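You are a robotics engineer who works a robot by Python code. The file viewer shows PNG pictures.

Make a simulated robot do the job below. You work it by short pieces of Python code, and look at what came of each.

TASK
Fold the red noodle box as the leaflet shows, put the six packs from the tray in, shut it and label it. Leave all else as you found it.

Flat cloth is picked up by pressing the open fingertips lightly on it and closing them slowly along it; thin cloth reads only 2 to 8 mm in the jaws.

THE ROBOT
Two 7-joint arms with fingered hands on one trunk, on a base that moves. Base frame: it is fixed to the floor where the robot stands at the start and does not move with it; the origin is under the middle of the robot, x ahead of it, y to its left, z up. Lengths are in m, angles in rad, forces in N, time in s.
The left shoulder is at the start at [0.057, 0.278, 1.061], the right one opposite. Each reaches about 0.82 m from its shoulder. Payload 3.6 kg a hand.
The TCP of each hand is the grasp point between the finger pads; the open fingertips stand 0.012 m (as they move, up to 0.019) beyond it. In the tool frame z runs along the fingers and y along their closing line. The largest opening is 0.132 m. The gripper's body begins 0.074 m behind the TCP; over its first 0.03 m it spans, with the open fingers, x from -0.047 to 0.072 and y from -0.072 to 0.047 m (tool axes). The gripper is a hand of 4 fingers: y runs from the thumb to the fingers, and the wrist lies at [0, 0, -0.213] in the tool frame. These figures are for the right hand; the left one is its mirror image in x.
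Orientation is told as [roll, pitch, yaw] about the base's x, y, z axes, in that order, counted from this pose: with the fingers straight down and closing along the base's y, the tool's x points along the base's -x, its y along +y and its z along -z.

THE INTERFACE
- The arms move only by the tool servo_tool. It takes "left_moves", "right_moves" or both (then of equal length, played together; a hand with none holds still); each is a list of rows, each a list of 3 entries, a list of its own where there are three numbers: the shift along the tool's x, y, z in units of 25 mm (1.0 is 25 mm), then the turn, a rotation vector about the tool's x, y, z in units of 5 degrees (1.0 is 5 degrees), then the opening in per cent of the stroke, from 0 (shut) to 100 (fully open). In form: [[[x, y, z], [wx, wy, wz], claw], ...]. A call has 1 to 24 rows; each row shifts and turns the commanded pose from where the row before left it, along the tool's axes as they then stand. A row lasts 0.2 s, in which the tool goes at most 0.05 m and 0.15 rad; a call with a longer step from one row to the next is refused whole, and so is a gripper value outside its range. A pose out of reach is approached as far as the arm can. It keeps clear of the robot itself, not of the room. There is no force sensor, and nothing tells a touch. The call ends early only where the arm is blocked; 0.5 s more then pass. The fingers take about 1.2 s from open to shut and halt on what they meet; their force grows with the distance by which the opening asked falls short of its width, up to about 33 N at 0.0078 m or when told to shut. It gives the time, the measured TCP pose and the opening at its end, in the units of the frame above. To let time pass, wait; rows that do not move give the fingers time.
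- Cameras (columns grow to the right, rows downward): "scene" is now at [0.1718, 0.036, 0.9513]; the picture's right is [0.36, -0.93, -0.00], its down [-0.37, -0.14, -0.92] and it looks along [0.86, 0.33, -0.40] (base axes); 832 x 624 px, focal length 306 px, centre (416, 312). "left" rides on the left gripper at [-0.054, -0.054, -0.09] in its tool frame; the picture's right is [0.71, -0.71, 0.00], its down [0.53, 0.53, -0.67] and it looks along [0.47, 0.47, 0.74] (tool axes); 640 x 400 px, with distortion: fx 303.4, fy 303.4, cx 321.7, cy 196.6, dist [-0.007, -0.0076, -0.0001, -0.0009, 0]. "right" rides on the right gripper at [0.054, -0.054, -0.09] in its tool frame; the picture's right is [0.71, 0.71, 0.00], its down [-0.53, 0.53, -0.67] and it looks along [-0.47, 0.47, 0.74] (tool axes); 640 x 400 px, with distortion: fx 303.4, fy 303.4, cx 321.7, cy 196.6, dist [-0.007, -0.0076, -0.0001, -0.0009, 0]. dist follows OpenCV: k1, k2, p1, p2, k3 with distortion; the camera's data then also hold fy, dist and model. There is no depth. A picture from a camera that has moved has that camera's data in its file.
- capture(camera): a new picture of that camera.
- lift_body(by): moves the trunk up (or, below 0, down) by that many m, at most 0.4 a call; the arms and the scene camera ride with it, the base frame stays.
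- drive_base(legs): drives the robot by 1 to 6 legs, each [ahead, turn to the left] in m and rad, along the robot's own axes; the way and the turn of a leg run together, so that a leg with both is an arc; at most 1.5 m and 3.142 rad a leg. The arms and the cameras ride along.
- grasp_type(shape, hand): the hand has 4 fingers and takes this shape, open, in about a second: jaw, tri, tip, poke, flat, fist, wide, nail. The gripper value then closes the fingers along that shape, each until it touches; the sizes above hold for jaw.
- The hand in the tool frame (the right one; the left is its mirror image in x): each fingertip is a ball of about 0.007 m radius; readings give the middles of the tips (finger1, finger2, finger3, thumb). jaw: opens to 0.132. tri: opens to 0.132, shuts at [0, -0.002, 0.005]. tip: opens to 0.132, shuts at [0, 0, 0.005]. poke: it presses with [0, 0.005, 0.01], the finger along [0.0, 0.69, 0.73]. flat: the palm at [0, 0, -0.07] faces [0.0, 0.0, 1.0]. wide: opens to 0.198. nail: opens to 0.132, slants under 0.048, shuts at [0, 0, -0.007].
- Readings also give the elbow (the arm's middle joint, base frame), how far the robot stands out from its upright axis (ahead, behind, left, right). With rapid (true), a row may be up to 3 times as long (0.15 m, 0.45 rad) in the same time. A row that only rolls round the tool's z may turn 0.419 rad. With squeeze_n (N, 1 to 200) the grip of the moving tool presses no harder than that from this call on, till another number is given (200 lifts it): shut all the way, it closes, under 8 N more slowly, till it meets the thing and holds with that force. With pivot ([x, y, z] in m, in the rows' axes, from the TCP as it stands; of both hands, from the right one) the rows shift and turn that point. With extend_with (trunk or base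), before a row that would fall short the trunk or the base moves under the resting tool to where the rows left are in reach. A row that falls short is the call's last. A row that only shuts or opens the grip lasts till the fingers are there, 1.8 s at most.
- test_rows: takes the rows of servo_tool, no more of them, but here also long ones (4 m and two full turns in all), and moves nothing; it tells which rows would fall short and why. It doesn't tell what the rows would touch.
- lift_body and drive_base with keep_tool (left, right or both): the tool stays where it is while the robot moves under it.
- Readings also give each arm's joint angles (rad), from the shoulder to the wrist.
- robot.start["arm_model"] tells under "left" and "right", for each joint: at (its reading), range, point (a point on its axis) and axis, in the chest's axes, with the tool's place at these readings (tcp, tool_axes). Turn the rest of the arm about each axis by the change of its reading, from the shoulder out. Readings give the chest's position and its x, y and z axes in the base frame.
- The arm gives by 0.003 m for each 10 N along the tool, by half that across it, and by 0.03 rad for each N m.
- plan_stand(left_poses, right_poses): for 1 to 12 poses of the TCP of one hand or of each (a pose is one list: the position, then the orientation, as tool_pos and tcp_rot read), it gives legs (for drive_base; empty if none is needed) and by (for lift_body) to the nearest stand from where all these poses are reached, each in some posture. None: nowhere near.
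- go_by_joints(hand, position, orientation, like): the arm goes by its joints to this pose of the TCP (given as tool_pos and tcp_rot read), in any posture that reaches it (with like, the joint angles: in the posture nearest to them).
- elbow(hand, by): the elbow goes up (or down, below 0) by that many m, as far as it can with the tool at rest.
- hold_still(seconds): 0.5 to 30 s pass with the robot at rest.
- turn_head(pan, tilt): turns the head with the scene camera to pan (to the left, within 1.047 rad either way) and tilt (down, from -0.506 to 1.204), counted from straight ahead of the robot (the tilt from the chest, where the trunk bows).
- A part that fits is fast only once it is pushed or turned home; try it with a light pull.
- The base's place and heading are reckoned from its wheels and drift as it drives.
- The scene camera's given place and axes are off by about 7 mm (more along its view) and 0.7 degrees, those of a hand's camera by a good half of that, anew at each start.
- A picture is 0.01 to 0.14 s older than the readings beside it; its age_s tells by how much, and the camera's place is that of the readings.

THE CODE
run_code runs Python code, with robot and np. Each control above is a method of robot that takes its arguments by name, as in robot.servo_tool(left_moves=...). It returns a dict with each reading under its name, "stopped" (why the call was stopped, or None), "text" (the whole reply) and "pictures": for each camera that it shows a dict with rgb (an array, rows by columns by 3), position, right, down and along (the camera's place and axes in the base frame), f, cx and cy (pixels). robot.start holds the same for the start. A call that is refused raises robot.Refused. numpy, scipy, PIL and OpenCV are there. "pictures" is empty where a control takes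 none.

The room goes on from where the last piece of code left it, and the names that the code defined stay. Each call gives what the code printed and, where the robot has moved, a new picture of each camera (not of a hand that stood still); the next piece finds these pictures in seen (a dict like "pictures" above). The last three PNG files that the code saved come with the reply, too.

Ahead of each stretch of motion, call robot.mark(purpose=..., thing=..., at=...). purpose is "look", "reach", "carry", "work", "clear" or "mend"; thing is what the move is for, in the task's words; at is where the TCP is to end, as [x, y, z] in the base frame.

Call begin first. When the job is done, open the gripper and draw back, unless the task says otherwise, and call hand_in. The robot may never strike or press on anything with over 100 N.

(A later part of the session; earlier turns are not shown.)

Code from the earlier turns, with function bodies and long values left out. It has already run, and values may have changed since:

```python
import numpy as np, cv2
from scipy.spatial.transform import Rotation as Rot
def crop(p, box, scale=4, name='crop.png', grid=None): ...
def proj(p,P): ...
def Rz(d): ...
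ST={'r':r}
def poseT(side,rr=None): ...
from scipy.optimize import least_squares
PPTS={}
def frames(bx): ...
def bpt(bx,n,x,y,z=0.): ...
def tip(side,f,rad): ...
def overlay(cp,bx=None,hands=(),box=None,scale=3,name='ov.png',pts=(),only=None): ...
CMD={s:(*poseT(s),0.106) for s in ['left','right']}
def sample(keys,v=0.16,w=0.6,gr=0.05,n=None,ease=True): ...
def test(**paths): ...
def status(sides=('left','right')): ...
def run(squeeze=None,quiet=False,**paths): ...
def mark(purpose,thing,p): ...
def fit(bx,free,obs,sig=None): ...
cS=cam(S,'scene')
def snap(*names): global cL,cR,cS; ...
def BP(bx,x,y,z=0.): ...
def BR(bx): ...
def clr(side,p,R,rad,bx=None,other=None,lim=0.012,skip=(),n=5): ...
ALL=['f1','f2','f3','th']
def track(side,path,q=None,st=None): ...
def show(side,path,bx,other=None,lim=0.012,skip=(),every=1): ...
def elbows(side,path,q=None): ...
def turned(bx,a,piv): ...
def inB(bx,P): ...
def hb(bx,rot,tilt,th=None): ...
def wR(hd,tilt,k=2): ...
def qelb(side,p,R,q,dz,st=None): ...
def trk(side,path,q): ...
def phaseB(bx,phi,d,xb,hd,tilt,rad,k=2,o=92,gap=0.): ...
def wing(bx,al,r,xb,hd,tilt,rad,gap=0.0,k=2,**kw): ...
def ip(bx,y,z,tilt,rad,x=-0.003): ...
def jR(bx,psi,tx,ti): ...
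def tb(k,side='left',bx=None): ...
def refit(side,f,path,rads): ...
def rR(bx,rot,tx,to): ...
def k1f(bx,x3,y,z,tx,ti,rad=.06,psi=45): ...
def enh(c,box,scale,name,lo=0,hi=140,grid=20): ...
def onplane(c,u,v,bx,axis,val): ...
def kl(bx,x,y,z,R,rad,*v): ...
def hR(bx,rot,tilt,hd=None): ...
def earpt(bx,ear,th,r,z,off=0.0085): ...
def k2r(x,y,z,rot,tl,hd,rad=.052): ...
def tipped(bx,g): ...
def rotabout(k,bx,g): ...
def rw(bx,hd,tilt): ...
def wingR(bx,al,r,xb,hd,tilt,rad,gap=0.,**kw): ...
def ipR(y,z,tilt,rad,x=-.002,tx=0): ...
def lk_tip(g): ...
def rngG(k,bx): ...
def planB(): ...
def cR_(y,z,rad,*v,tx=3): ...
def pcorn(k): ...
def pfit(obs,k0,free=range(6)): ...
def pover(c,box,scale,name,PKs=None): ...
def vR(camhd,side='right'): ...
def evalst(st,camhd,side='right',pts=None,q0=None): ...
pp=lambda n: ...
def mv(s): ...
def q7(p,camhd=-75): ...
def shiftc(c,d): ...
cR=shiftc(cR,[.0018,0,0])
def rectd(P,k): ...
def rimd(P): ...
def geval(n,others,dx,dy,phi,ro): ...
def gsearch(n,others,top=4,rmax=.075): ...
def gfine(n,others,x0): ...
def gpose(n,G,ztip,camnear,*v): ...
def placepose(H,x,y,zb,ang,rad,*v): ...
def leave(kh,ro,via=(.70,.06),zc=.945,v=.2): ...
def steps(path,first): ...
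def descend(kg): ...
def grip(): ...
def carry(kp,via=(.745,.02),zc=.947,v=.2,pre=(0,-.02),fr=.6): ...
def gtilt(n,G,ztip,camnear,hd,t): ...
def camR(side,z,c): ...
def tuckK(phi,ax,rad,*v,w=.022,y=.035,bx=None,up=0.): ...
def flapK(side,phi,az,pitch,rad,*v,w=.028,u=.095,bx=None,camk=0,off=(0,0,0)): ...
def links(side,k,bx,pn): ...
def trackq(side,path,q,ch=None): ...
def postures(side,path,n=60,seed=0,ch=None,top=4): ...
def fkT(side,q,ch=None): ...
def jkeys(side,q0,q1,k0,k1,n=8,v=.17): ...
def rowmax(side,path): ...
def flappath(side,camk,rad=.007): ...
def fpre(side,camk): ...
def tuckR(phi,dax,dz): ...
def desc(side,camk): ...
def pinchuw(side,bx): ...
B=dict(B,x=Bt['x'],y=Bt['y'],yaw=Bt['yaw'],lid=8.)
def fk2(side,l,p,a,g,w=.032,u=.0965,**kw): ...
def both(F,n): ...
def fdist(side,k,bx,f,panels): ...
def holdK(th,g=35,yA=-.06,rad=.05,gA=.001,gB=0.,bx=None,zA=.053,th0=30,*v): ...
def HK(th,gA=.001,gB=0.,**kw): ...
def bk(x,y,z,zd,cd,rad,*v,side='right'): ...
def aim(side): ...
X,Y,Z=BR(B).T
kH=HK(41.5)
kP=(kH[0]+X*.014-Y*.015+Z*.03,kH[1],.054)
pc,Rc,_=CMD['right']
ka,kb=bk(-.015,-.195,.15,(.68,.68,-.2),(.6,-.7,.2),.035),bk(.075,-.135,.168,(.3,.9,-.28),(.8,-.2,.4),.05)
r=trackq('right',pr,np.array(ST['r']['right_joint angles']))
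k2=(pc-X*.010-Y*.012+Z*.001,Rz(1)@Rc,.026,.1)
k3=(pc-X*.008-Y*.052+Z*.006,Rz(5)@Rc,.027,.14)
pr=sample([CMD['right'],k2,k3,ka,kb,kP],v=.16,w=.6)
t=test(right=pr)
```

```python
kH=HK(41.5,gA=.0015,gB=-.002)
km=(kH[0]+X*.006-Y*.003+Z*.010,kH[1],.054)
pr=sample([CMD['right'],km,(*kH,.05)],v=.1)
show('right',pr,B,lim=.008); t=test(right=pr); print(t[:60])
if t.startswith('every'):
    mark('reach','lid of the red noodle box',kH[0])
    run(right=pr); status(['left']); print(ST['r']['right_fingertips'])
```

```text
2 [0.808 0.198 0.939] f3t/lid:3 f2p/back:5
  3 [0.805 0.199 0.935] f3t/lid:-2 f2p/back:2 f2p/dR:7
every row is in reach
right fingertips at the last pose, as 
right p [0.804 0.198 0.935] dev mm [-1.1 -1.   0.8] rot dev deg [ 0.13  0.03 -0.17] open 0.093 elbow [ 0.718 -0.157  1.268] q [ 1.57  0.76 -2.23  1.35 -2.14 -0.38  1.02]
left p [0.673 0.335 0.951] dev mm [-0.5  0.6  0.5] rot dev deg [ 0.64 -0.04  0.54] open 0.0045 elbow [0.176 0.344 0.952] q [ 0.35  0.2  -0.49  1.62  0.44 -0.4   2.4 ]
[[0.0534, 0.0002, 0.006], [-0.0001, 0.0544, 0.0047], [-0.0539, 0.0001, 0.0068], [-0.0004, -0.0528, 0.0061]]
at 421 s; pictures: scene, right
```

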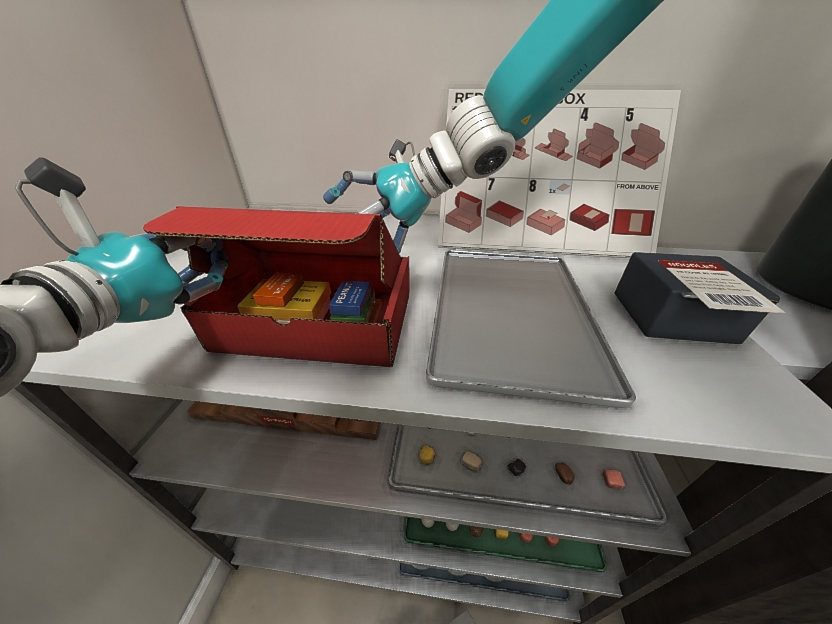

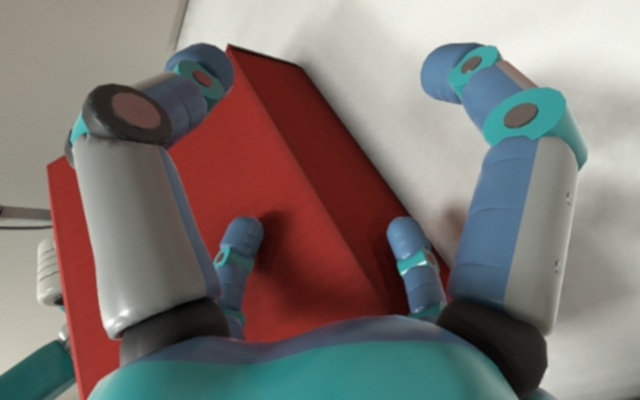

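```python
pm,Rm=poseT('left'); pc,Rc,_=CMD['left']
print(tb((pm,Rm,.007),'left'),pinchuw('left',B))
B.update(dL=89,dR=89)
k1=(pc-X*.002-Z*.001,Rc,.021)
k2=(pc-X*.062+Y*.000-Z*.001,Rc,.021)
for k in sample([k1,k2],n=6): print(k[0],[round(fdist('left',k,B,f,['dL'])*1000,1) for f in ALL],clr('left',*k,B,skip=('dL',)))
print(tb(k2,'left'))
def TK(th,tau,w,pitch,hd=-18,y=-.025,gap=0.,*v,rad=.007):
    bx=dict(B,lid=93.5-th,tuck=tau); Rn,tn=frames(bx)['tuck']; n=-Rn[:,2]
    a,g=np.radians(hd),np.radians(pitch); z=BR(B)@[np.cos(a)*np.cos(g),np.sin(a)*np.cos(g),-np.sin(g)]
    R=camR('left',z,[0,0,1.]); T=np.array([R@tip('left',f,rad) for f in ALL]); m=T.mean(0)
    d=.0012+.007+gap+max(-(T-m)@n)
    return (Rn@[.2945+w,y,0]+tn+n*d-m,R,rad,*v)
seq=[(40,44,.034,50),(35,62,.032,44),(32,82,.030,36),(29,102,.028,28),(18,102,.026,28),(15,94,.024,30)]
for s in seq:
    k=TK(*s); bx=dict(B,lid=93.5-s[0],tuck=s[1]); print(s,k[0].round(3),inB(B,k[0]).round(3),clr('left',*k,bx,('right',*HK(s[0]))),links('left',k,bx,'tuck'),inB(B,bpt(bx,'tuck',.3565,0)).round(4))
```

```text
[[-0.015, 0.115, 0.113], [-0.017, 0.114, 0.103], [-0.017, 0.104, 0.104], [-0.016, 0.106, 0.114]] [ 0.099  0.035 -0.002]
[0.665 0.334 0.949] [np.float64(7.9), np.float64(3.6), np.float64(6.1), np.float64(1.9)] thp/tuck:6 f2t/oL:9 f2t/sL:9 f3p/front:11
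[0.654 0.334 0.949] [np.float64(7.7), np.float64(3.3), np.float64(6.0), np.float64(1.6)] thp/tuck:6 f3p/front:8 f2t/sL:9 f2t/oL:9
[0.641 0.333 0.949] [np.float64(7.5), np.float64(5.4), np.float64(7.1), np.float64(1.9)] thp/tuck:5 f2t/oL:9 f2t/sL:9 f3m/front:11
[0.629 0.333 0.949] [np.float64(8.2), np.float64(10.9), np.float64(11.6), np.float64(5.2)] thp/tuck:5 f2t/oL:9 f2t/sL:9 f3t/front:12
[0.618 0.333 0.949] [np.float64(13.5), np.float64(17.2), np.float64(18.0), np.float64(13.1)] f2t/oL:10 f2t/sL:11 f2t/front:11 thm/tuck:12
[0.611 0.332 0.949] [np.float64(17.7), np.float64(21.5), np.float64(22.7), np.float64(18.2)] f2t/oL:12 f2t/front:12
[[-0.074, 0.126, 0.119], [-0.079, 0.122, 0.09], [-0.082, 0.093, 0.095], [-0.076, 0.096, 0.124]]
(40, 44, 0.034, 50) [0.627 0.199 1.018] [[-0.071 -0.024  0.177]] f2t/tuck:-1 2.7 [[-0.095  0.     0.16 ]]
(35, 62, 0.032, 44) [0.62  0.199 0.994] [[-0.078 -0.024  0.153]] f2t/tuck:-2 5.2 [[-0.097 -0.     0.126]]
(32, 82, 0.03, 36) [0.621 0.199 0.975] [[-0.076 -0.024  0.134]] f2t/tuck:-1 7.3 [[-0.086  0.     0.1  ]]
(29, 102, 0.028, 28) [0.626 0.199 0.961] [[-0.072 -0.024  0.12 ]] f1t/tuck:-1 f1t/lid:8 5.6 [[-0.068 -0.     0.082]]
(18, 102, 0.026, 28) [0.618 0.199 0.934] [[-0.079 -0.024  0.093]] f1t/tuck:-2 f1t/lid:4 f2t/front:6 3.2 [[-0.068 -0.     0.053]]
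(15, 94, 0.024, 30) [0.615 0.199 0.93 ] [[-0.083 -0.024  0.089]] f1t/tuck:-2 f2t/front:3 f1t/lid:4 3.7 [[-0.075 -0.     0.047]]
at 421 s; pictures: none, as the robot has not moved
```

```python
Rr=Rot.from_rotvec(Rc[:,2]*np.radians(6)).as_matrix()@Rc
k0=(pc,Rc,.007)
k1=(pc-X*.002-Z*.0005-Y*.0005,Rr,.021)
k2=(pc-X*.062-Y*.0005-Z*.0005,Rr,.021)
print([round(fdist('left',k1,B,f,['dL'])*1000,1) for f in ALL],clr('left',*k1,B,skip=('dL',)))
kH2=HK(39,gA=.0015,gB=-.002)
pl=[k0,k1,k1,k1]+sample([k1,k2],v=.1)
pr=[kH2]
t=test(left=pl,right=pr*len(pl)); print(t[:40]); track('left',pl)
if t.startswith('every'):
    mark('clear','left dust flap',k2[0])
    run(left=pl,right=pr); print(ST['r']['right_fingertips'],ST['r']['left_fingertips'])
```

```text
[np.float64(6.0), np.float64(4.8), np.float64(4.9), np.float64(3.8)] thp/tuck:9 f3p/front:10
every row is in reach
left fingertips at
left rows 9 elbow y 0.352..0.358 z min 0.94 margin 0.60 (joint 7 row 0) err 0.0001 q end [ 0.2   0.32 -0.52  1.83  0.42 -0.42  2.37] max dq 0.06
left p [0.611 0.333 0.951] dev mm [-0.4  0.8  1.2] rot dev deg [-0.02  0.21  0.21] open 0.0281 elbow [0.115 0.354 0.942] q [ 0.19  0.31 -0.51  1.84  0.43 -0.43  2.35]
right p [0.804 0.198 0.936] dev mm [-0.8 -1.   0.6] rot dev deg [-0.11 -0.01  0.02] open 0.0931 elbow [ 0.722 -0.162  1.268] q [ 1.55  0.78 -2.18  1.37 -2.12 -0.33  0.95]
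[[0.0534, 0.0002, 0.006], [-0.0001, 0.0544, 0.0047], [-0.0521, -0.0001, 0.0056], [-0.0004, -0.0528, 0.0061]] [[-0.0198, -0.0004, 0.0048], [0.0004, 0.0211, 0.005], [0.0206, -0.001, 0.0054], [0.0003, -0.0211, 0.0057]]
at 424 s; pictures: scene, left
```

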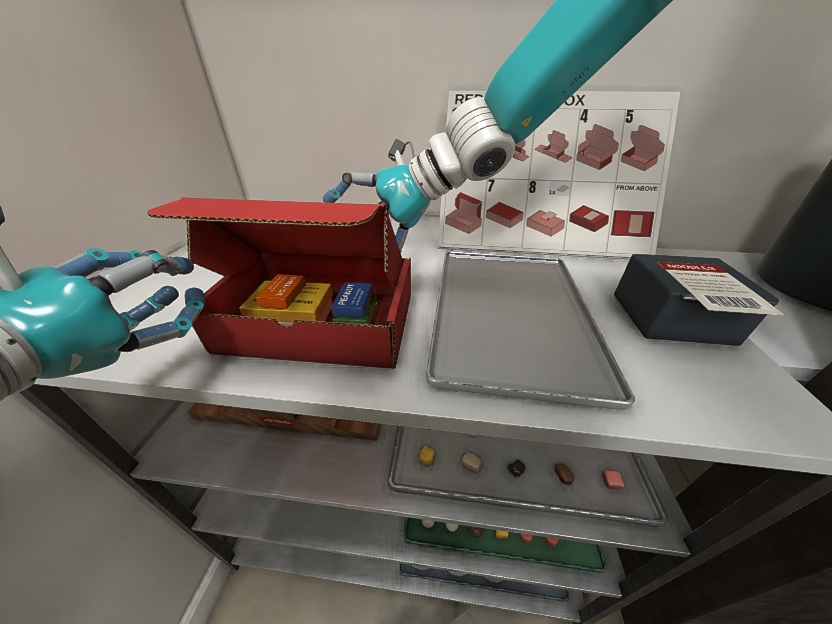

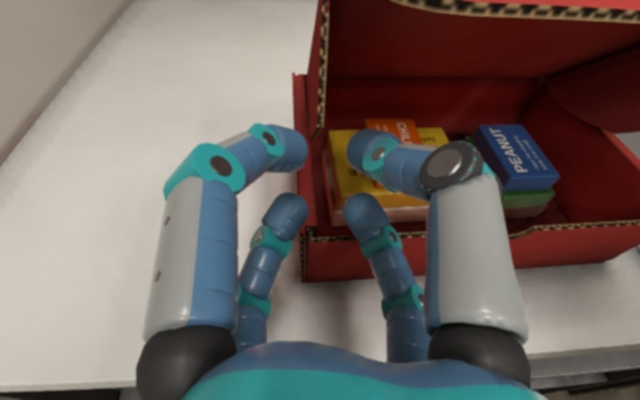

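```python
snap()
crop(cS,(130,180,470,390),4,'a.png',10)
crop(cL,(260,0,640,300),3,'l.png',20); crop(cR,(0,20,500,400),2,'r.png',20)
```

```text
at 424 s; pictures: a.png, l.png, r.png
```

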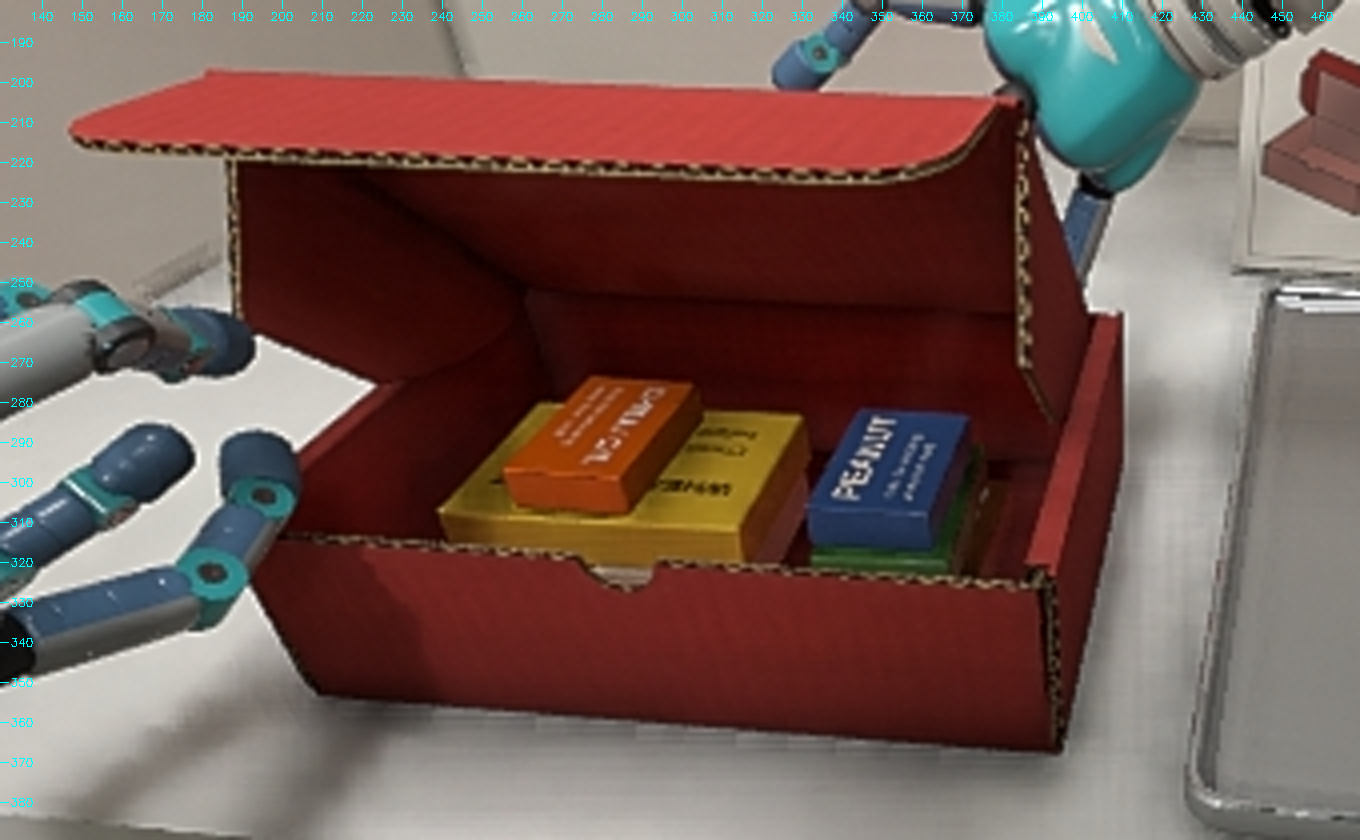

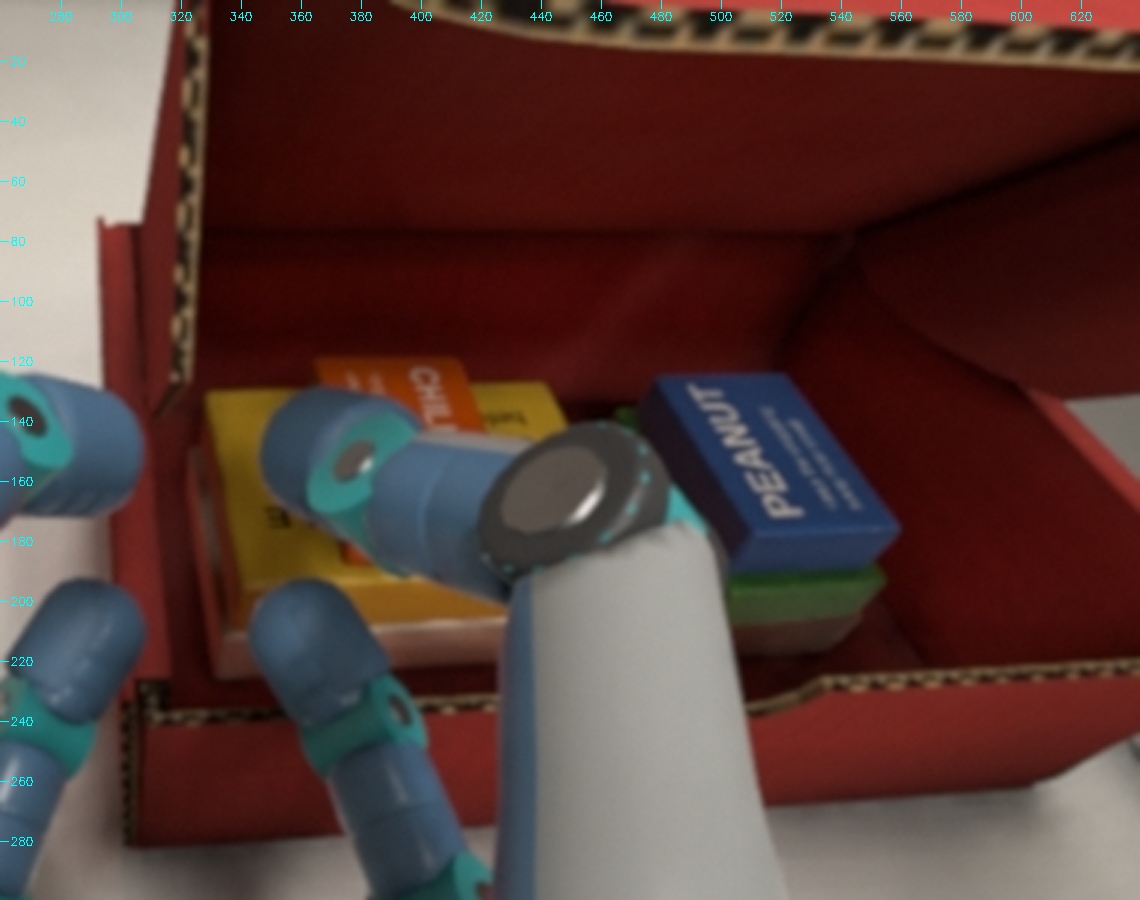

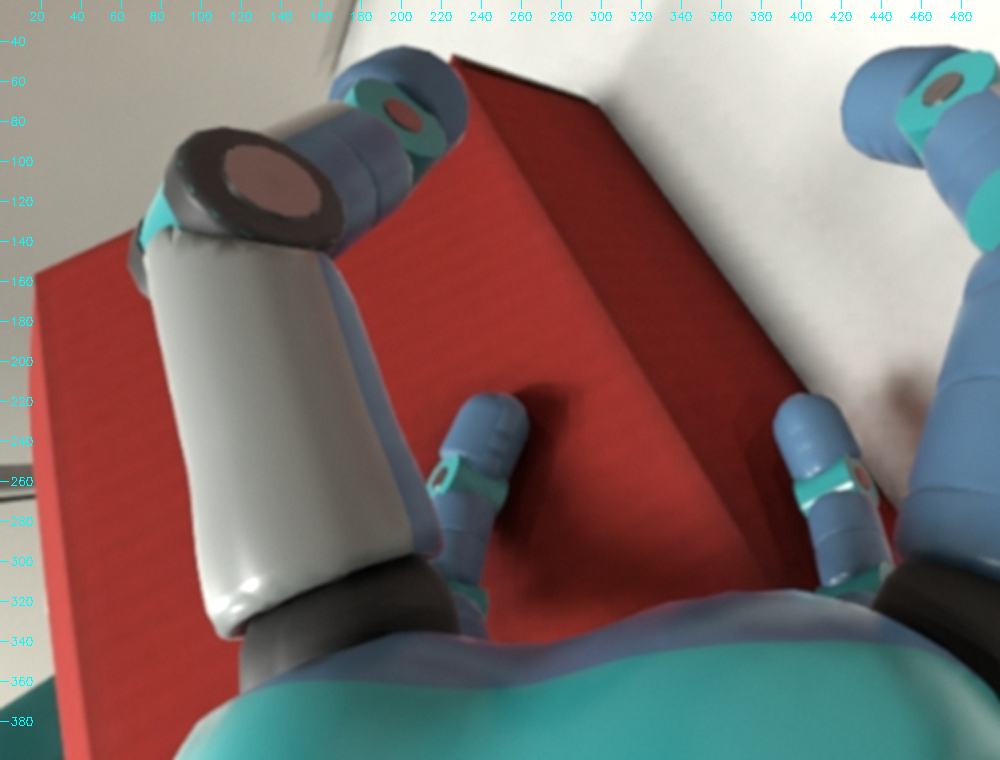

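```python
obs=[(cS,{'lTL':(181.3,197.5),'lTR':(385,204.5),'bFL':(209,352.5),'bFR':(394,367.5),'nL':(274.5,319),'nR':(294.5,320.3),'fTR':(390,326)}),(cL,{'oLb':(293.2,72.8),'fTL':(306.2,238.8),'bFL':(305.5,281.2)}),(cR,{'bTL':(225.5,47),'bBL':(298.5,71),'lTL':(17,157)})]
B4=fit(dict(B),['x','y','yaw','lid'],obs)
B3=fit(dict(B,pitch=0,dz=0),['x','y','yaw','lid','pitch','dz','back','front'],obs)
def linefit(obsl,bx,P0):
    "a line along the box's y: its x,z in the box frame from pixels on it"
    def res(x):
        out=[]
        for c,uv in obsl:
            S=proj(c,np.array([BP(bx,x[0],y,x[1]) for y in np.linspace(-.14,.14,281)])); i=np.argmin(np.linalg.norm(S-uv,axis=1)); i=min(max(i,1),279); d=S[i+1]-S[i-1]; d/=np.linalg.norm(d); e=np.array(uv)-S[i]; out.append(d[0]*e[1]-d[1]*e[0])
        return out
    s=least_squares(res,P0,x_scale=.01,diff_step=1e-3); return s.x.round(4),np.round(s.fun,1)
x,r=linefit([(cS,(200,218.3)),(cS,(340,223.6)),(cL,(460,10)),(cL,(630,16.5))],B4,[-.09,.17]); print(x,r)
f=inB(B4,bpt(B4,'lid',.2945,0))[0]; d=x-f[[0,2]]; print('fold',f,'len',np.linalg.norm(d),'tau',93.5-B4['lid']+np.degrees(np.arctan2(-d[1],-d[0])))
print('front top',linefit([(cS,(220,315)),(cS,(370,324.5)),(cL,(330,238.3)),(cL,(600,223.3))],B4,[-.08,.068]))
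```

```text
{'x': 0.6972, 'y': 0.224, 'yaw': 1.4963, 'back': 86.5, 'lid': 47.2773, 'front': 86.5, 'ebL': 90, 'efL': 90, 'oL': 90, 'sL': 82, 'iL': 97, 'ebR': 90, 'efR': 90, 'oR': 87.8773, 'sR': 82, 'iR': 97, 'tuck': 44, 'dL': 89, 'dR': 89} res [ 2.   0.7 -0.3  0.3  0.2  1.9 -1.7  0.5 -0.4 -1.  -0.9 -1.1 -1.2 -0.7 -0.3  1.8  2.  -1.4  0.9  3.5  1.3 -0.2 -1.   1.5  0.1 -3.6]
{'x': 0.6994, 'y': 0.2238, 'yaw': 1.4165, 'back': 88.5617, 'lid': 45.0941, 'front': 84.9208, 'ebL': 90, 'efL': 90, 'oL': 90, 'sL': 82, 'iL': 97, 'ebR': 90, 'efR': 90, 'oR': 87.8773, 'sR': 82, 'iR': 97, 'tuck': 44, 'dL': 89, 'dR': 89, 'pitch': -0.6034, 'dz': 0.0002} res [ 0.8  0.9 -0.5  0.7  1.7  1.  -1.3 -0.4 -0.2 -0.2 -0.8 -0.2 -1.1  0.2  0.  -0.3  2.2 -0.2  0.8  0.6 -0.4  0.7 -0.3 -0.9 -0.3 -1.5]
[-0.046  0.164] [-0.   0.   0.1 -0.2]
fold [-0.022  0.     0.176] len 0.026449280596156494 tau 74.80634341757029
front top (array([-0.083,  0.07 ]), array([-0. ,  0. ,  0.7, -0.8]))
at 424 s; pictures: none, as the robot has not moved
```

```python
B.update(x=.6975,y=.224,yaw=1.5,lid=47.3); X,Y,Z=BR(B).T
if len(PPTS['tuck'])<1000 and 'TKX' not in globals():
    TKX=True; PPTS['tuck']=np.vstack([PPTS['tuck'],PPTS['tuck'][PPTS['tuck'][:,0]>.345]+[.005,0,0]])
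Hh=BP(B,.0805,0,.069); kR0=CMD['right']
def RK(th,*v):
    Q=Rot.from_rotvec(-Y*np.radians(46.2-th)).as_matrix(); return (Hh+Q@(kR0[0]-Hh),Q@kR0[1],kR0[2],*v)
for th in (46,38,30,22,15,8): k=RK(th); print(th,tb(k,'right')[1:3],clr('right',*k,dict(B,lid=93.5-th)))
r=trackq('right',[RK(t) for t in np.arange(46,7,-3)],np.array(ST['r']['right_joint angles'])); print(r[0].round(2))
kc=TK(46,44,.036,50)
def lb(x,y,z,pitch,hd,rad,*v):
    a,g=np.radians(hd),np.radians(pitch); return (BP(B,x,y,z),camR('left',BR(B)@[np.cos(a)*np.cos(g),np.sin(a)*np.cos(g),-np.sin(g)],[0,0,1.]),rad,*v)
keys=[CMD['left'],lb(-.118,.108,.125,16,-7,.014),lb(-.118,.075,.19,33,-13,.007),(kc[0]+Z*.016-X*.008+Y*.012,kc[1],.007),(kc[0]+Z*.002,kc[1],.007,.06)]
pl=sample(keys,v=.16,w=.6)
show('left',pl,B,other=('right',*kR0),lim=.015); q=track('left',pl); print(rowmax('left',pl),test(left=pl)[:40])
seq=[(46,44,.036,50),(39,62,.034,44),(34,82,.032,36),(30,102,.030,28),(18,102,.028,28),(15,94,.026,30)]
track('left',sample([TK(*s) for s in seq],n=15),q)
```

```text
46 [[0.094, -0.054, 0.048], [0.053, -0.016, 0.101]] f3t/lid:-7 f2p/back:1 f2p/dR:7
38 [[0.097, -0.054, 0.05], [0.049, -0.016, 0.097]] f3t/lid:-7 f2p/back:1 f2p/dR:7
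30 [[0.1, -0.054, 0.053], [0.046, -0.016, 0.092]] f3t/lid:-7 f2p/back:1 f2p/dR:7
22 [[0.102, -0.054, 0.055], [0.043, -0.016, 0.087]] f3t/lid:-7 f2p/back:1 f2p/dR:7
15 [[0.103, -0.054, 0.058], [0.041, -0.016, 0.082]] f3t/lid:-7 f2p/back:1 f2p/dR:7
8 [[0.104, -0.054, 0.061], [0.04, -0.016, 0.077]] f3t/lid:-7 f2p/back:1 f2p/dR:7
[[ 1.54  0.77 -2.18  1.36 -2.12 -0.33  0.95]
 [ 1.51  0.8  -2.11  1.4  -2.11 -0.25  0.84]
 [ 1.46  0.84 -2.01  1.44 -2.09 -0.16  0.72]
 [ 1.38  0.87 -1.87  1.47 -2.1  -0.06  0.6 ]
 [ 1.28  0.9  -1.7   1.51 -2.14  0.05  0.5 ]
 [ 1.18  0.91 -1.56  1.54 -2.23  0.14  0.46]
 [ 1.1   0.9  -1.45  1.57 -2.34  0.21  0.45]
 [ 1.04  0.9  -1.36  1.6  -2.44  0.27  0.45]
 [ 0.99  0.89 -1.3   1.62 -2.53  0.32  0.46]
 [ 0.95  0.88 -1.25  1.64 -2.62  0.36  0.46]
 [ 0.91  0.87 -1.21  1.66 -2.7   0.4   0.46]
 [ 0.87  0.85 -1.17  1.68 -2.78  0.43  0.45]
 [ 0.82  0.83 -1.12  1.7  -2.83  0.46  0.41]]
  3 [0.577 0.304 1.023] f1t/tuck:14
  5 [0.598 0.254 1.044] f2t/tuck:10
  6 [0.619 0.223 1.049] f3t/tuck:12
  7 [0.63  0.207 1.049] f2t/tuck:13
  8 [0.635 0.2   1.042] f3t/tuck:6
  9 [0.637 0.198 1.036] f3t/tuck:-0
left rows 10 elbow y 0.359..0.406 z min 0.94 margin 0.35 (joint 4 row 3) err 0.0001 q end [ 0.82  0.12 -0.64  1.85  0.56 -1.58  2.64] max dq 0.25
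(np.float64(0.037), np.float64(0.118)) every row is in reach
left fingertips at
left rows 15 elbow y 0.354..0.367 z min 0.96 margin 0.37 (joint 7 row 0) err 0.0001 q end [ 0.38  0.24 -0.78  1.89  0.31 -0.9   2.52] max dq 0.07
at 424 s; pictures: scene
```

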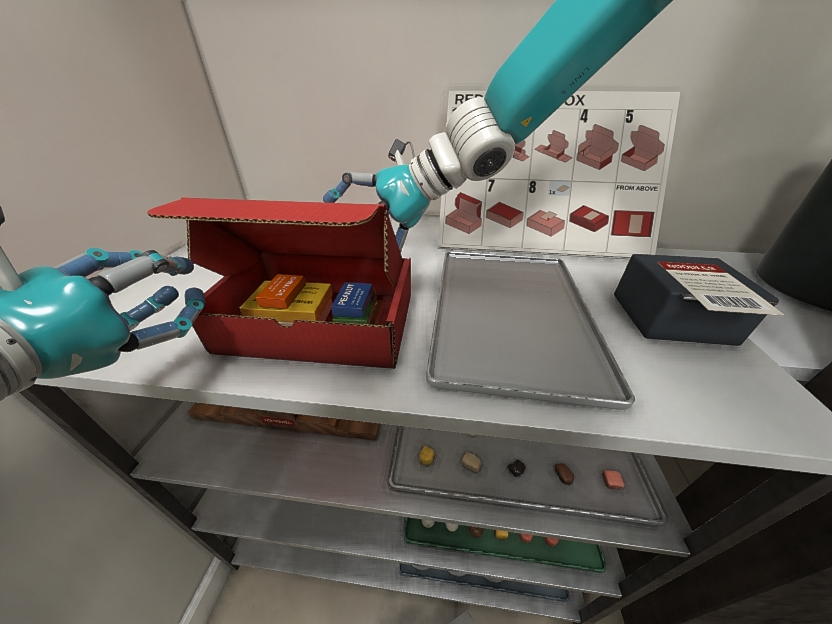

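```python
def RK2(th,*v):
    p,R,g=RK(th); t=p+R@tip('right','f3',g); Q=Rot.from_rotvec(X*np.radians(9*min(1,(46.2-th)/22))).as_matrix(); return (t+Q@(p-t),Q@R,g,*v)
seq=[(46,44,.036,50),(42,52,.035,47),(39,62,.034,44),(36,73,.033,40),(34,84,.032,36),(32,95,.031,32),(31,105,.030,28)]
def stroke(seq,n):
    s=np.array(seq,float); t=np.linspace(0,1,len(s)); w=np.ones(n); w[0]=w[-1]=.6; u=np.cumsum(w)/w.sum()
    S=np.array([np.interp(u,t,s[:,i]) for i in range(s.shape[1])]).T
    return [TK(*r) for r in S],[RK2(r[0]+1) for r in S],S
pl2,pr2,S=stroke(seq,11)
r=trackq('right',pr2+[RK2(t) for t in (28,25,22,19,16,13)],np.array(ST['r']['right_joint angles'])); print(r[0][:,4:].round(2).tolist())
for a,b,s in list(zip(pl2,pr2,S))[::3]: bx=dict(B,lid=93.5-s[0],tuck=s[1]); print(clr('left',*a,bx,('right',*b)),'|',clr('right',*b,bx))
t=test(left=pl+pl2,right=[CMD['right']]*len(pl)+pr2); print(t[:40])
if t.startswith('every'):
    mark('reach','tuck of the lid',pl[-1][0])
    if run(left=pl):
        mark('work','tuck of the lid',pl2[-1][0])
        run(left=pl2,right=pr2); print(ST['r']['right_fingertips'],ST['r']['left_fingertips'])
```

```text
[[-2.12, -0.32, 0.93], [-2.1, -0.26, 0.82], [-2.09, -0.22, 0.73], [-2.08, -0.17, 0.64], [-2.08, -0.12, 0.55], [-2.09, -0.07, 0.49], [-2.1, -0.03, 0.44], [-2.13, 0.0, 0.4], [-2.16, 0.03, 0.37], [-2.18, 0.05, 0.36], [-2.19, 0.06, 0.35], [-2.31, 0.14, 0.29], [-2.42, 0.17, 0.27], [-2.51, 0.22, 0.25], [-2.59, 0.25, 0.23], [-2.67, 0.29, 0.22], [-2.75, 0.31, 0.2]]
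f3t/tuck:-1 | f3t/lid:-6 f2p/back:1 f2p/dR:7
f2t/tuck:-1 | f3t/lid:-6 f2p/back:1 f2p/dR:7
f2t/tuck:-1 | f3t/lid:-6 f2p/back:1 f2p/dR:7
f1t/tuck:-2 f1t/lid:10 | f3t/lid:-6 f2p/back:0 f2p/dR:6
every row is in reach
left fingertips at
left p [0.639 0.199 1.036] dev mm [2.1 0.3 0.1] rot dev deg [ 0.22  0.   -0.06] open 0.0 elbow [0.303 0.367 1.037] q [ 0.83  0.13 -0.65  1.85  0.56 -1.58  2.65]
left p [0.627 0.199 0.965] dev mm [-1.3  0.9  2. ] rot dev deg [0.08 0.11 0.26] open 0.0 elbow [0.201 0.359 0.965] q [ 0.44  0.23 -0.75  1.93  0.32 -0.96  2.55]
right p [0.801 0.195 0.942] dev mm [ 3.2 -2.8  2.4] rot dev deg [ 0.28 -0.65 -0.02] open 0.0938 elbow [ 0.712 -0.246  1.167] q [ 1.06  0.91 -1.44  1.53 -2.2   0.06  0.35]
[[0.0534, 0.0002, 0.006], [-0.0001, 0.0544, 0.0047], [-0.0529, -0.0004, 0.0055], [-0.0004, -0.0528, 0.0061]] [[-0.0064, -0.0005, 0.0057], [0.0001, 0.0057, 0.0064], [0.0054, -0.0002, 0.0056], [0.0002, -0.0053, 0.0056]]
at 429 s; pictures: scene, right, left
```

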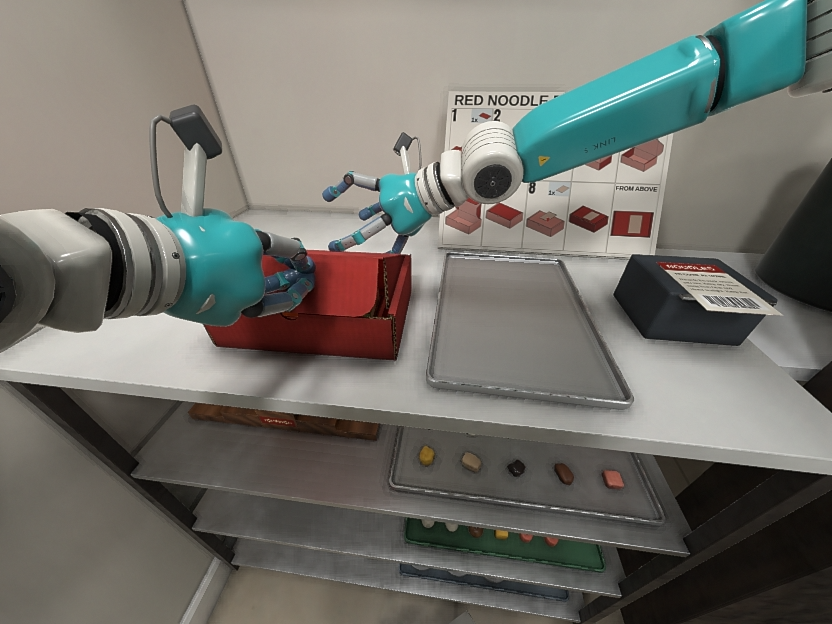

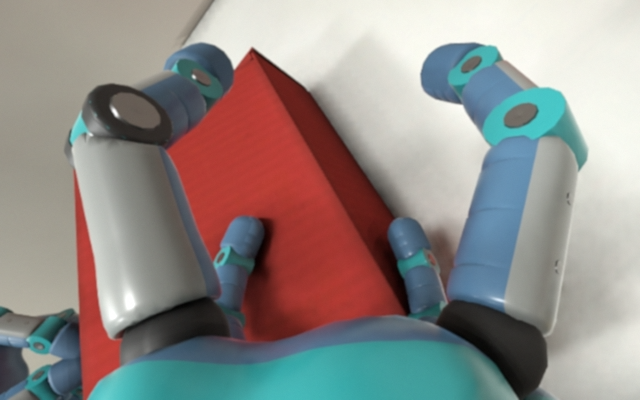

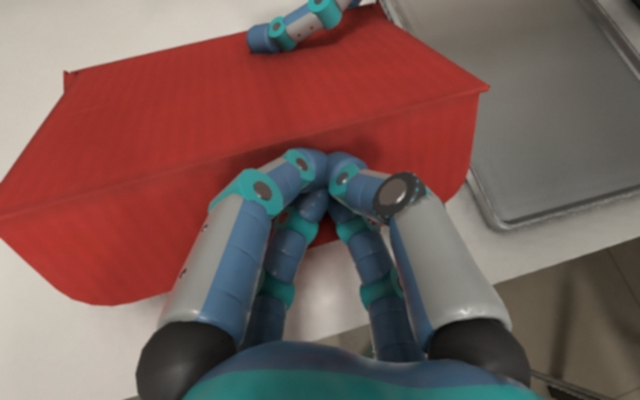

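```python
snap()
crop(cS,(270,230,430,370),8,'a.png',10)
crop(cL,(0,0,540,360),2,'l.png',20); crop(cR,(0,20,500,400),2,'r.png',20)
```

```text
at 429 s; pictures: a.png, l.png, r.png
```

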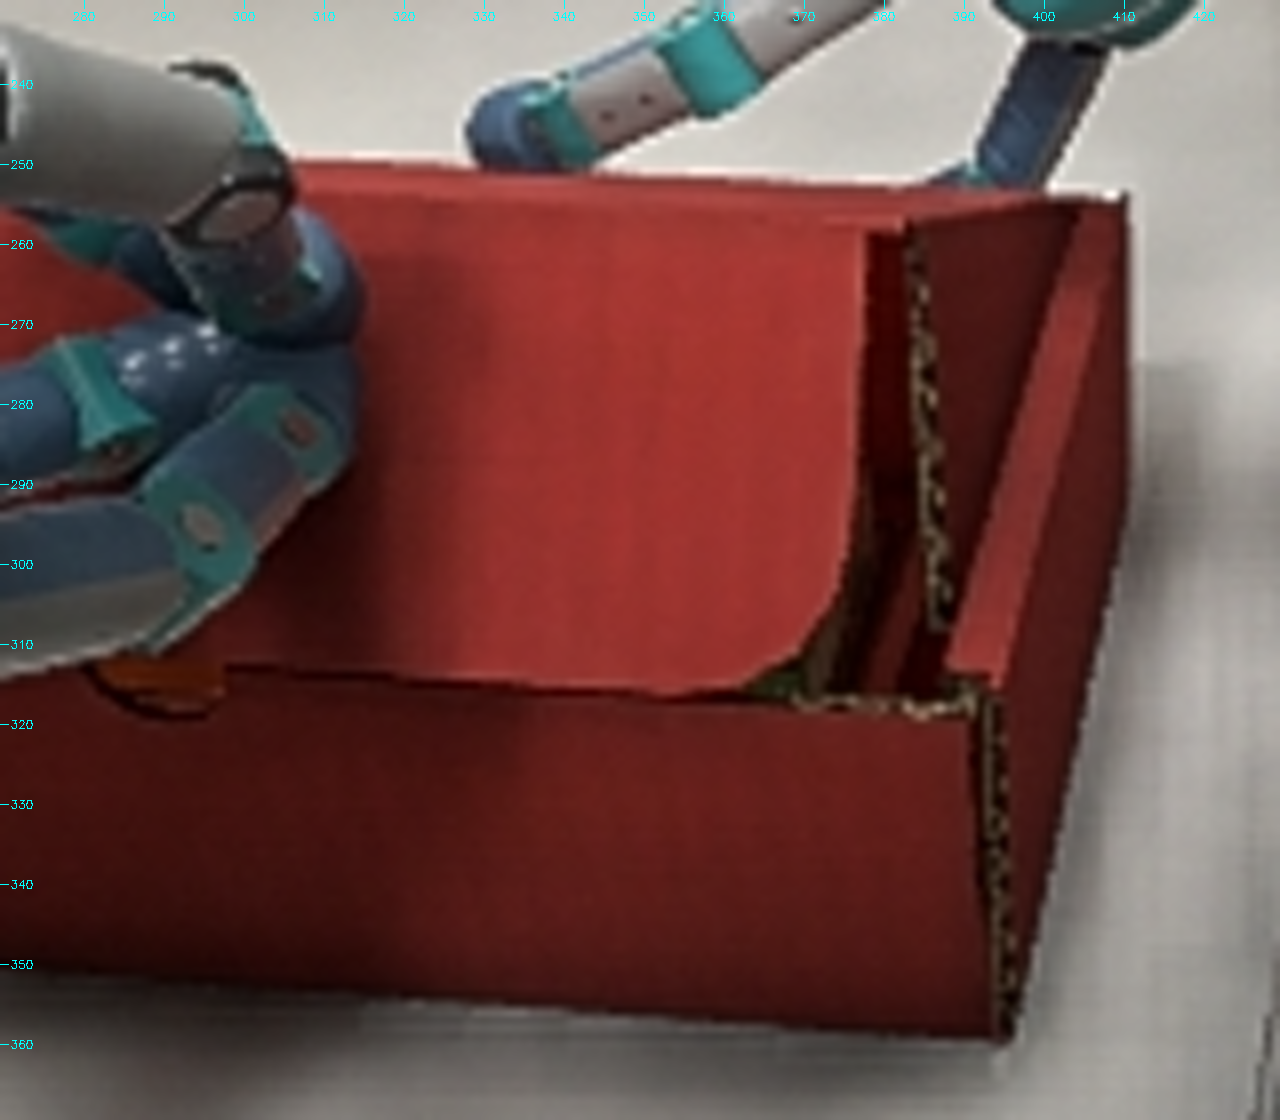

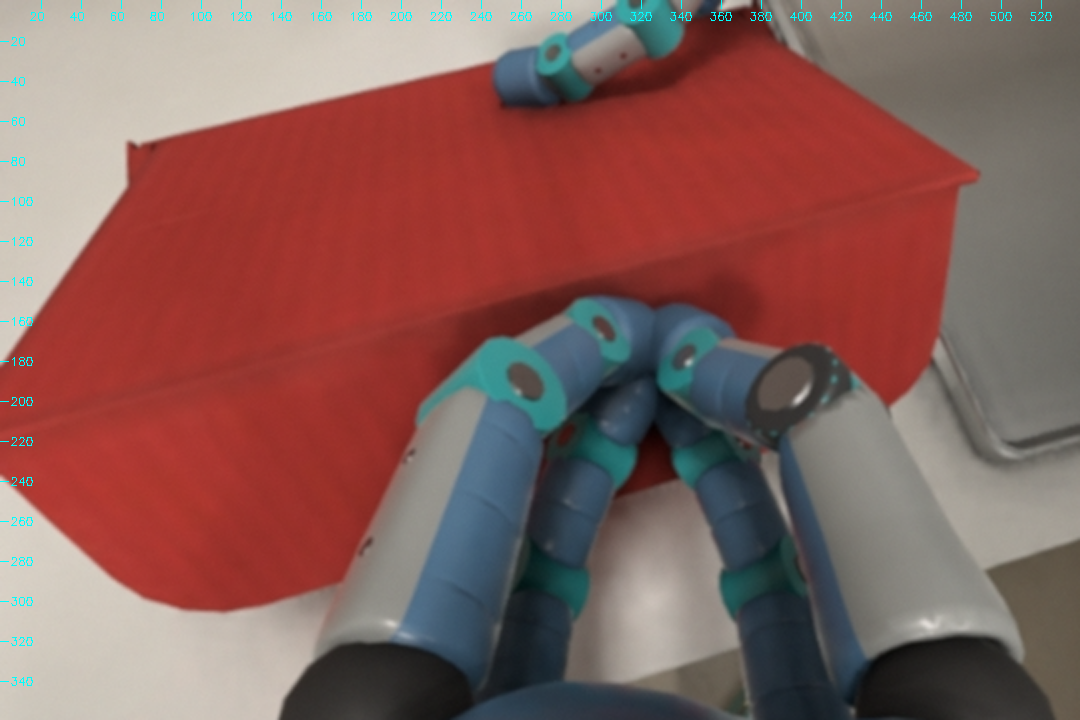

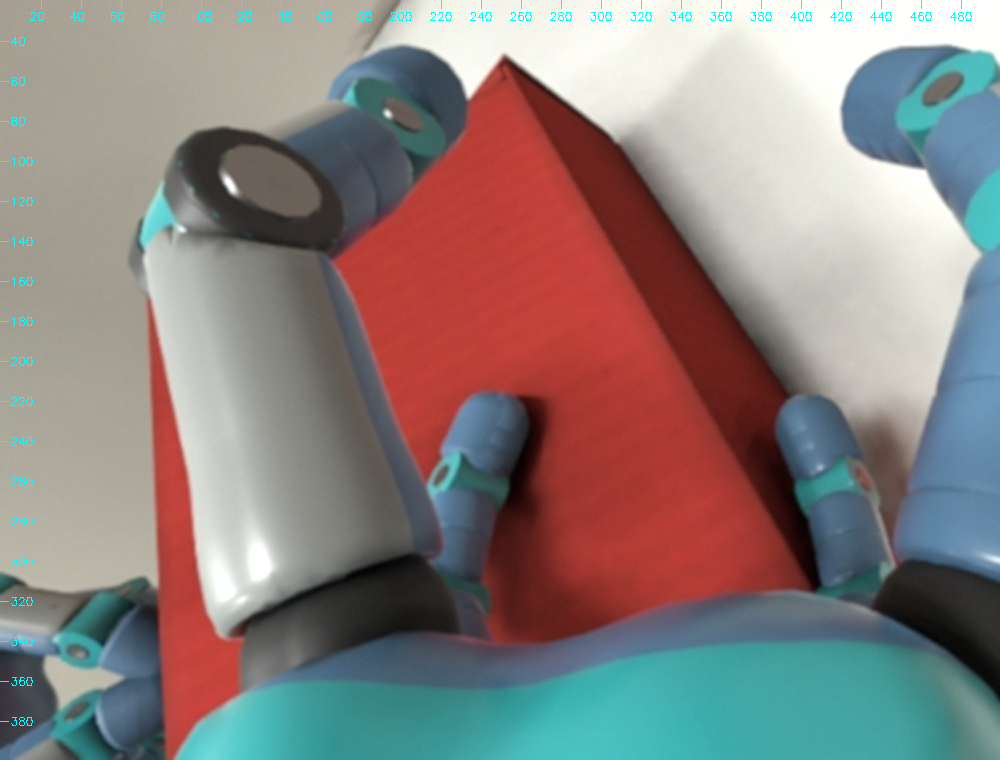

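```python
obs=[(cS,{'lTR':(383,257.3),'bFR':(395.1,360.1),'nR':(297.6,312.6),'fTR':(391.4,318.5),'bTR':(410.3,253.9),'bFL':(217,347)}),(cL,{'bTL':(63.5,71),'lTR':(488.5,86)}),(cR,{'bTL':(251.5,47.5),'bBL':(308.5,91)})]
B4=fit(dict(B,lid=65,x=.71),['x','y','yaw','lid'],obs)
B3=fit(dict(B4,pitch=0,dz=0),['x','y','yaw','lid','pitch','dz'],obs)
x,r=linefit([(cS,(352,316)),(cS,(310,313.4)),(cL,(109.5,304.5)),(cL,(169.5,290)),(cL,(324.5,243))],B4,[-.08,.08]); print(x,r)
f=inB(B4,bpt(B4,'lid',.2945,0))[0]; d=x-f[[0,2]]; print('fold',f,'len',np.linalg.norm(d),'tau',93.5-B4['lid']+np.degrees(np.arctan2(-d[1],-d[0])))
print(tb((*poseT('left'),.007),'left',B4),tb((*poseT('right'),.054),'right',B4))
Bv=dict(B4,tuck=92)
overlay(cS,Bv,box=(270,230,430,370),scale=8,name='a.png',only=['front','lid','tuck','oR'])
overlay(cL,Bv,box=(0,0,540,360),scale=2,name='l.png',only=['front','lid','tuck'])
```

```text
{'x': 0.7094, 'y': 0.2238, 'yaw': 1.2616, 'back': 86.5, 'lid': 70.1333, 'front': 86.5, 'ebL': 90, 'efL': 90, 'oL': 90, 'sL': 82, 'iL': 97, 'ebR': 90, 'efR': 90, 'oR': 87.8773, 'sR': 82, 'iR': 97, 'tuck': 44, 'dL': 89, 'dR': 89} res [ 0.9  1.9 -1.2  1.   0.8  0.3 -0.7  0.3 -1.9 -0.8 -1.1  0.7  7.1 -0.9 -2.2 -0.9  0.6  0.4 -1.3  2.2]
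{'x': 0.7099, 'y': 0.2235, 'yaw': 1.1442, 'back': 86.5, 'lid': 70.021, 'front': 86.5, 'ebL': 90, 'efL': 90, 'oL': 90, 'sL': 82, 'iL': 97, 'ebR': 90, 'efR': 90, 'oR': 87.8773, 'sR': 82, 'iR': 97, 'tuck': 44, 'dL': 89, 'dR': 89, 'pitch': -0.4687, 'dz': 0.0007} res [ 0.9  1.8 -1.1  0.8  0.8  0.3 -0.7  0.4 -1.7 -1.5 -0.7  0.3  6.3 -2.6 -0.5 -0.6 -0.5 -0.5 -1.5  1.2]
[-0.093  0.078] [ 0.  -0.   2.7 -1.  -1.8]
fold [-0.056  0.     0.128] len 0.06169402148320668 tau 76.82563945708299
[[-0.075, -0.02, 0.126], [-0.079, -0.018, 0.117], [-0.082, -0.028, 0.117], [-0.078, -0.029, 0.126]] [[0.145, -0.033, 0.102], [0.091, -0.051, 0.051], [0.038, -0.019, 0.095], [0.092, -0.001, 0.146]]
at 429 s; pictures: a.png, l.png
```

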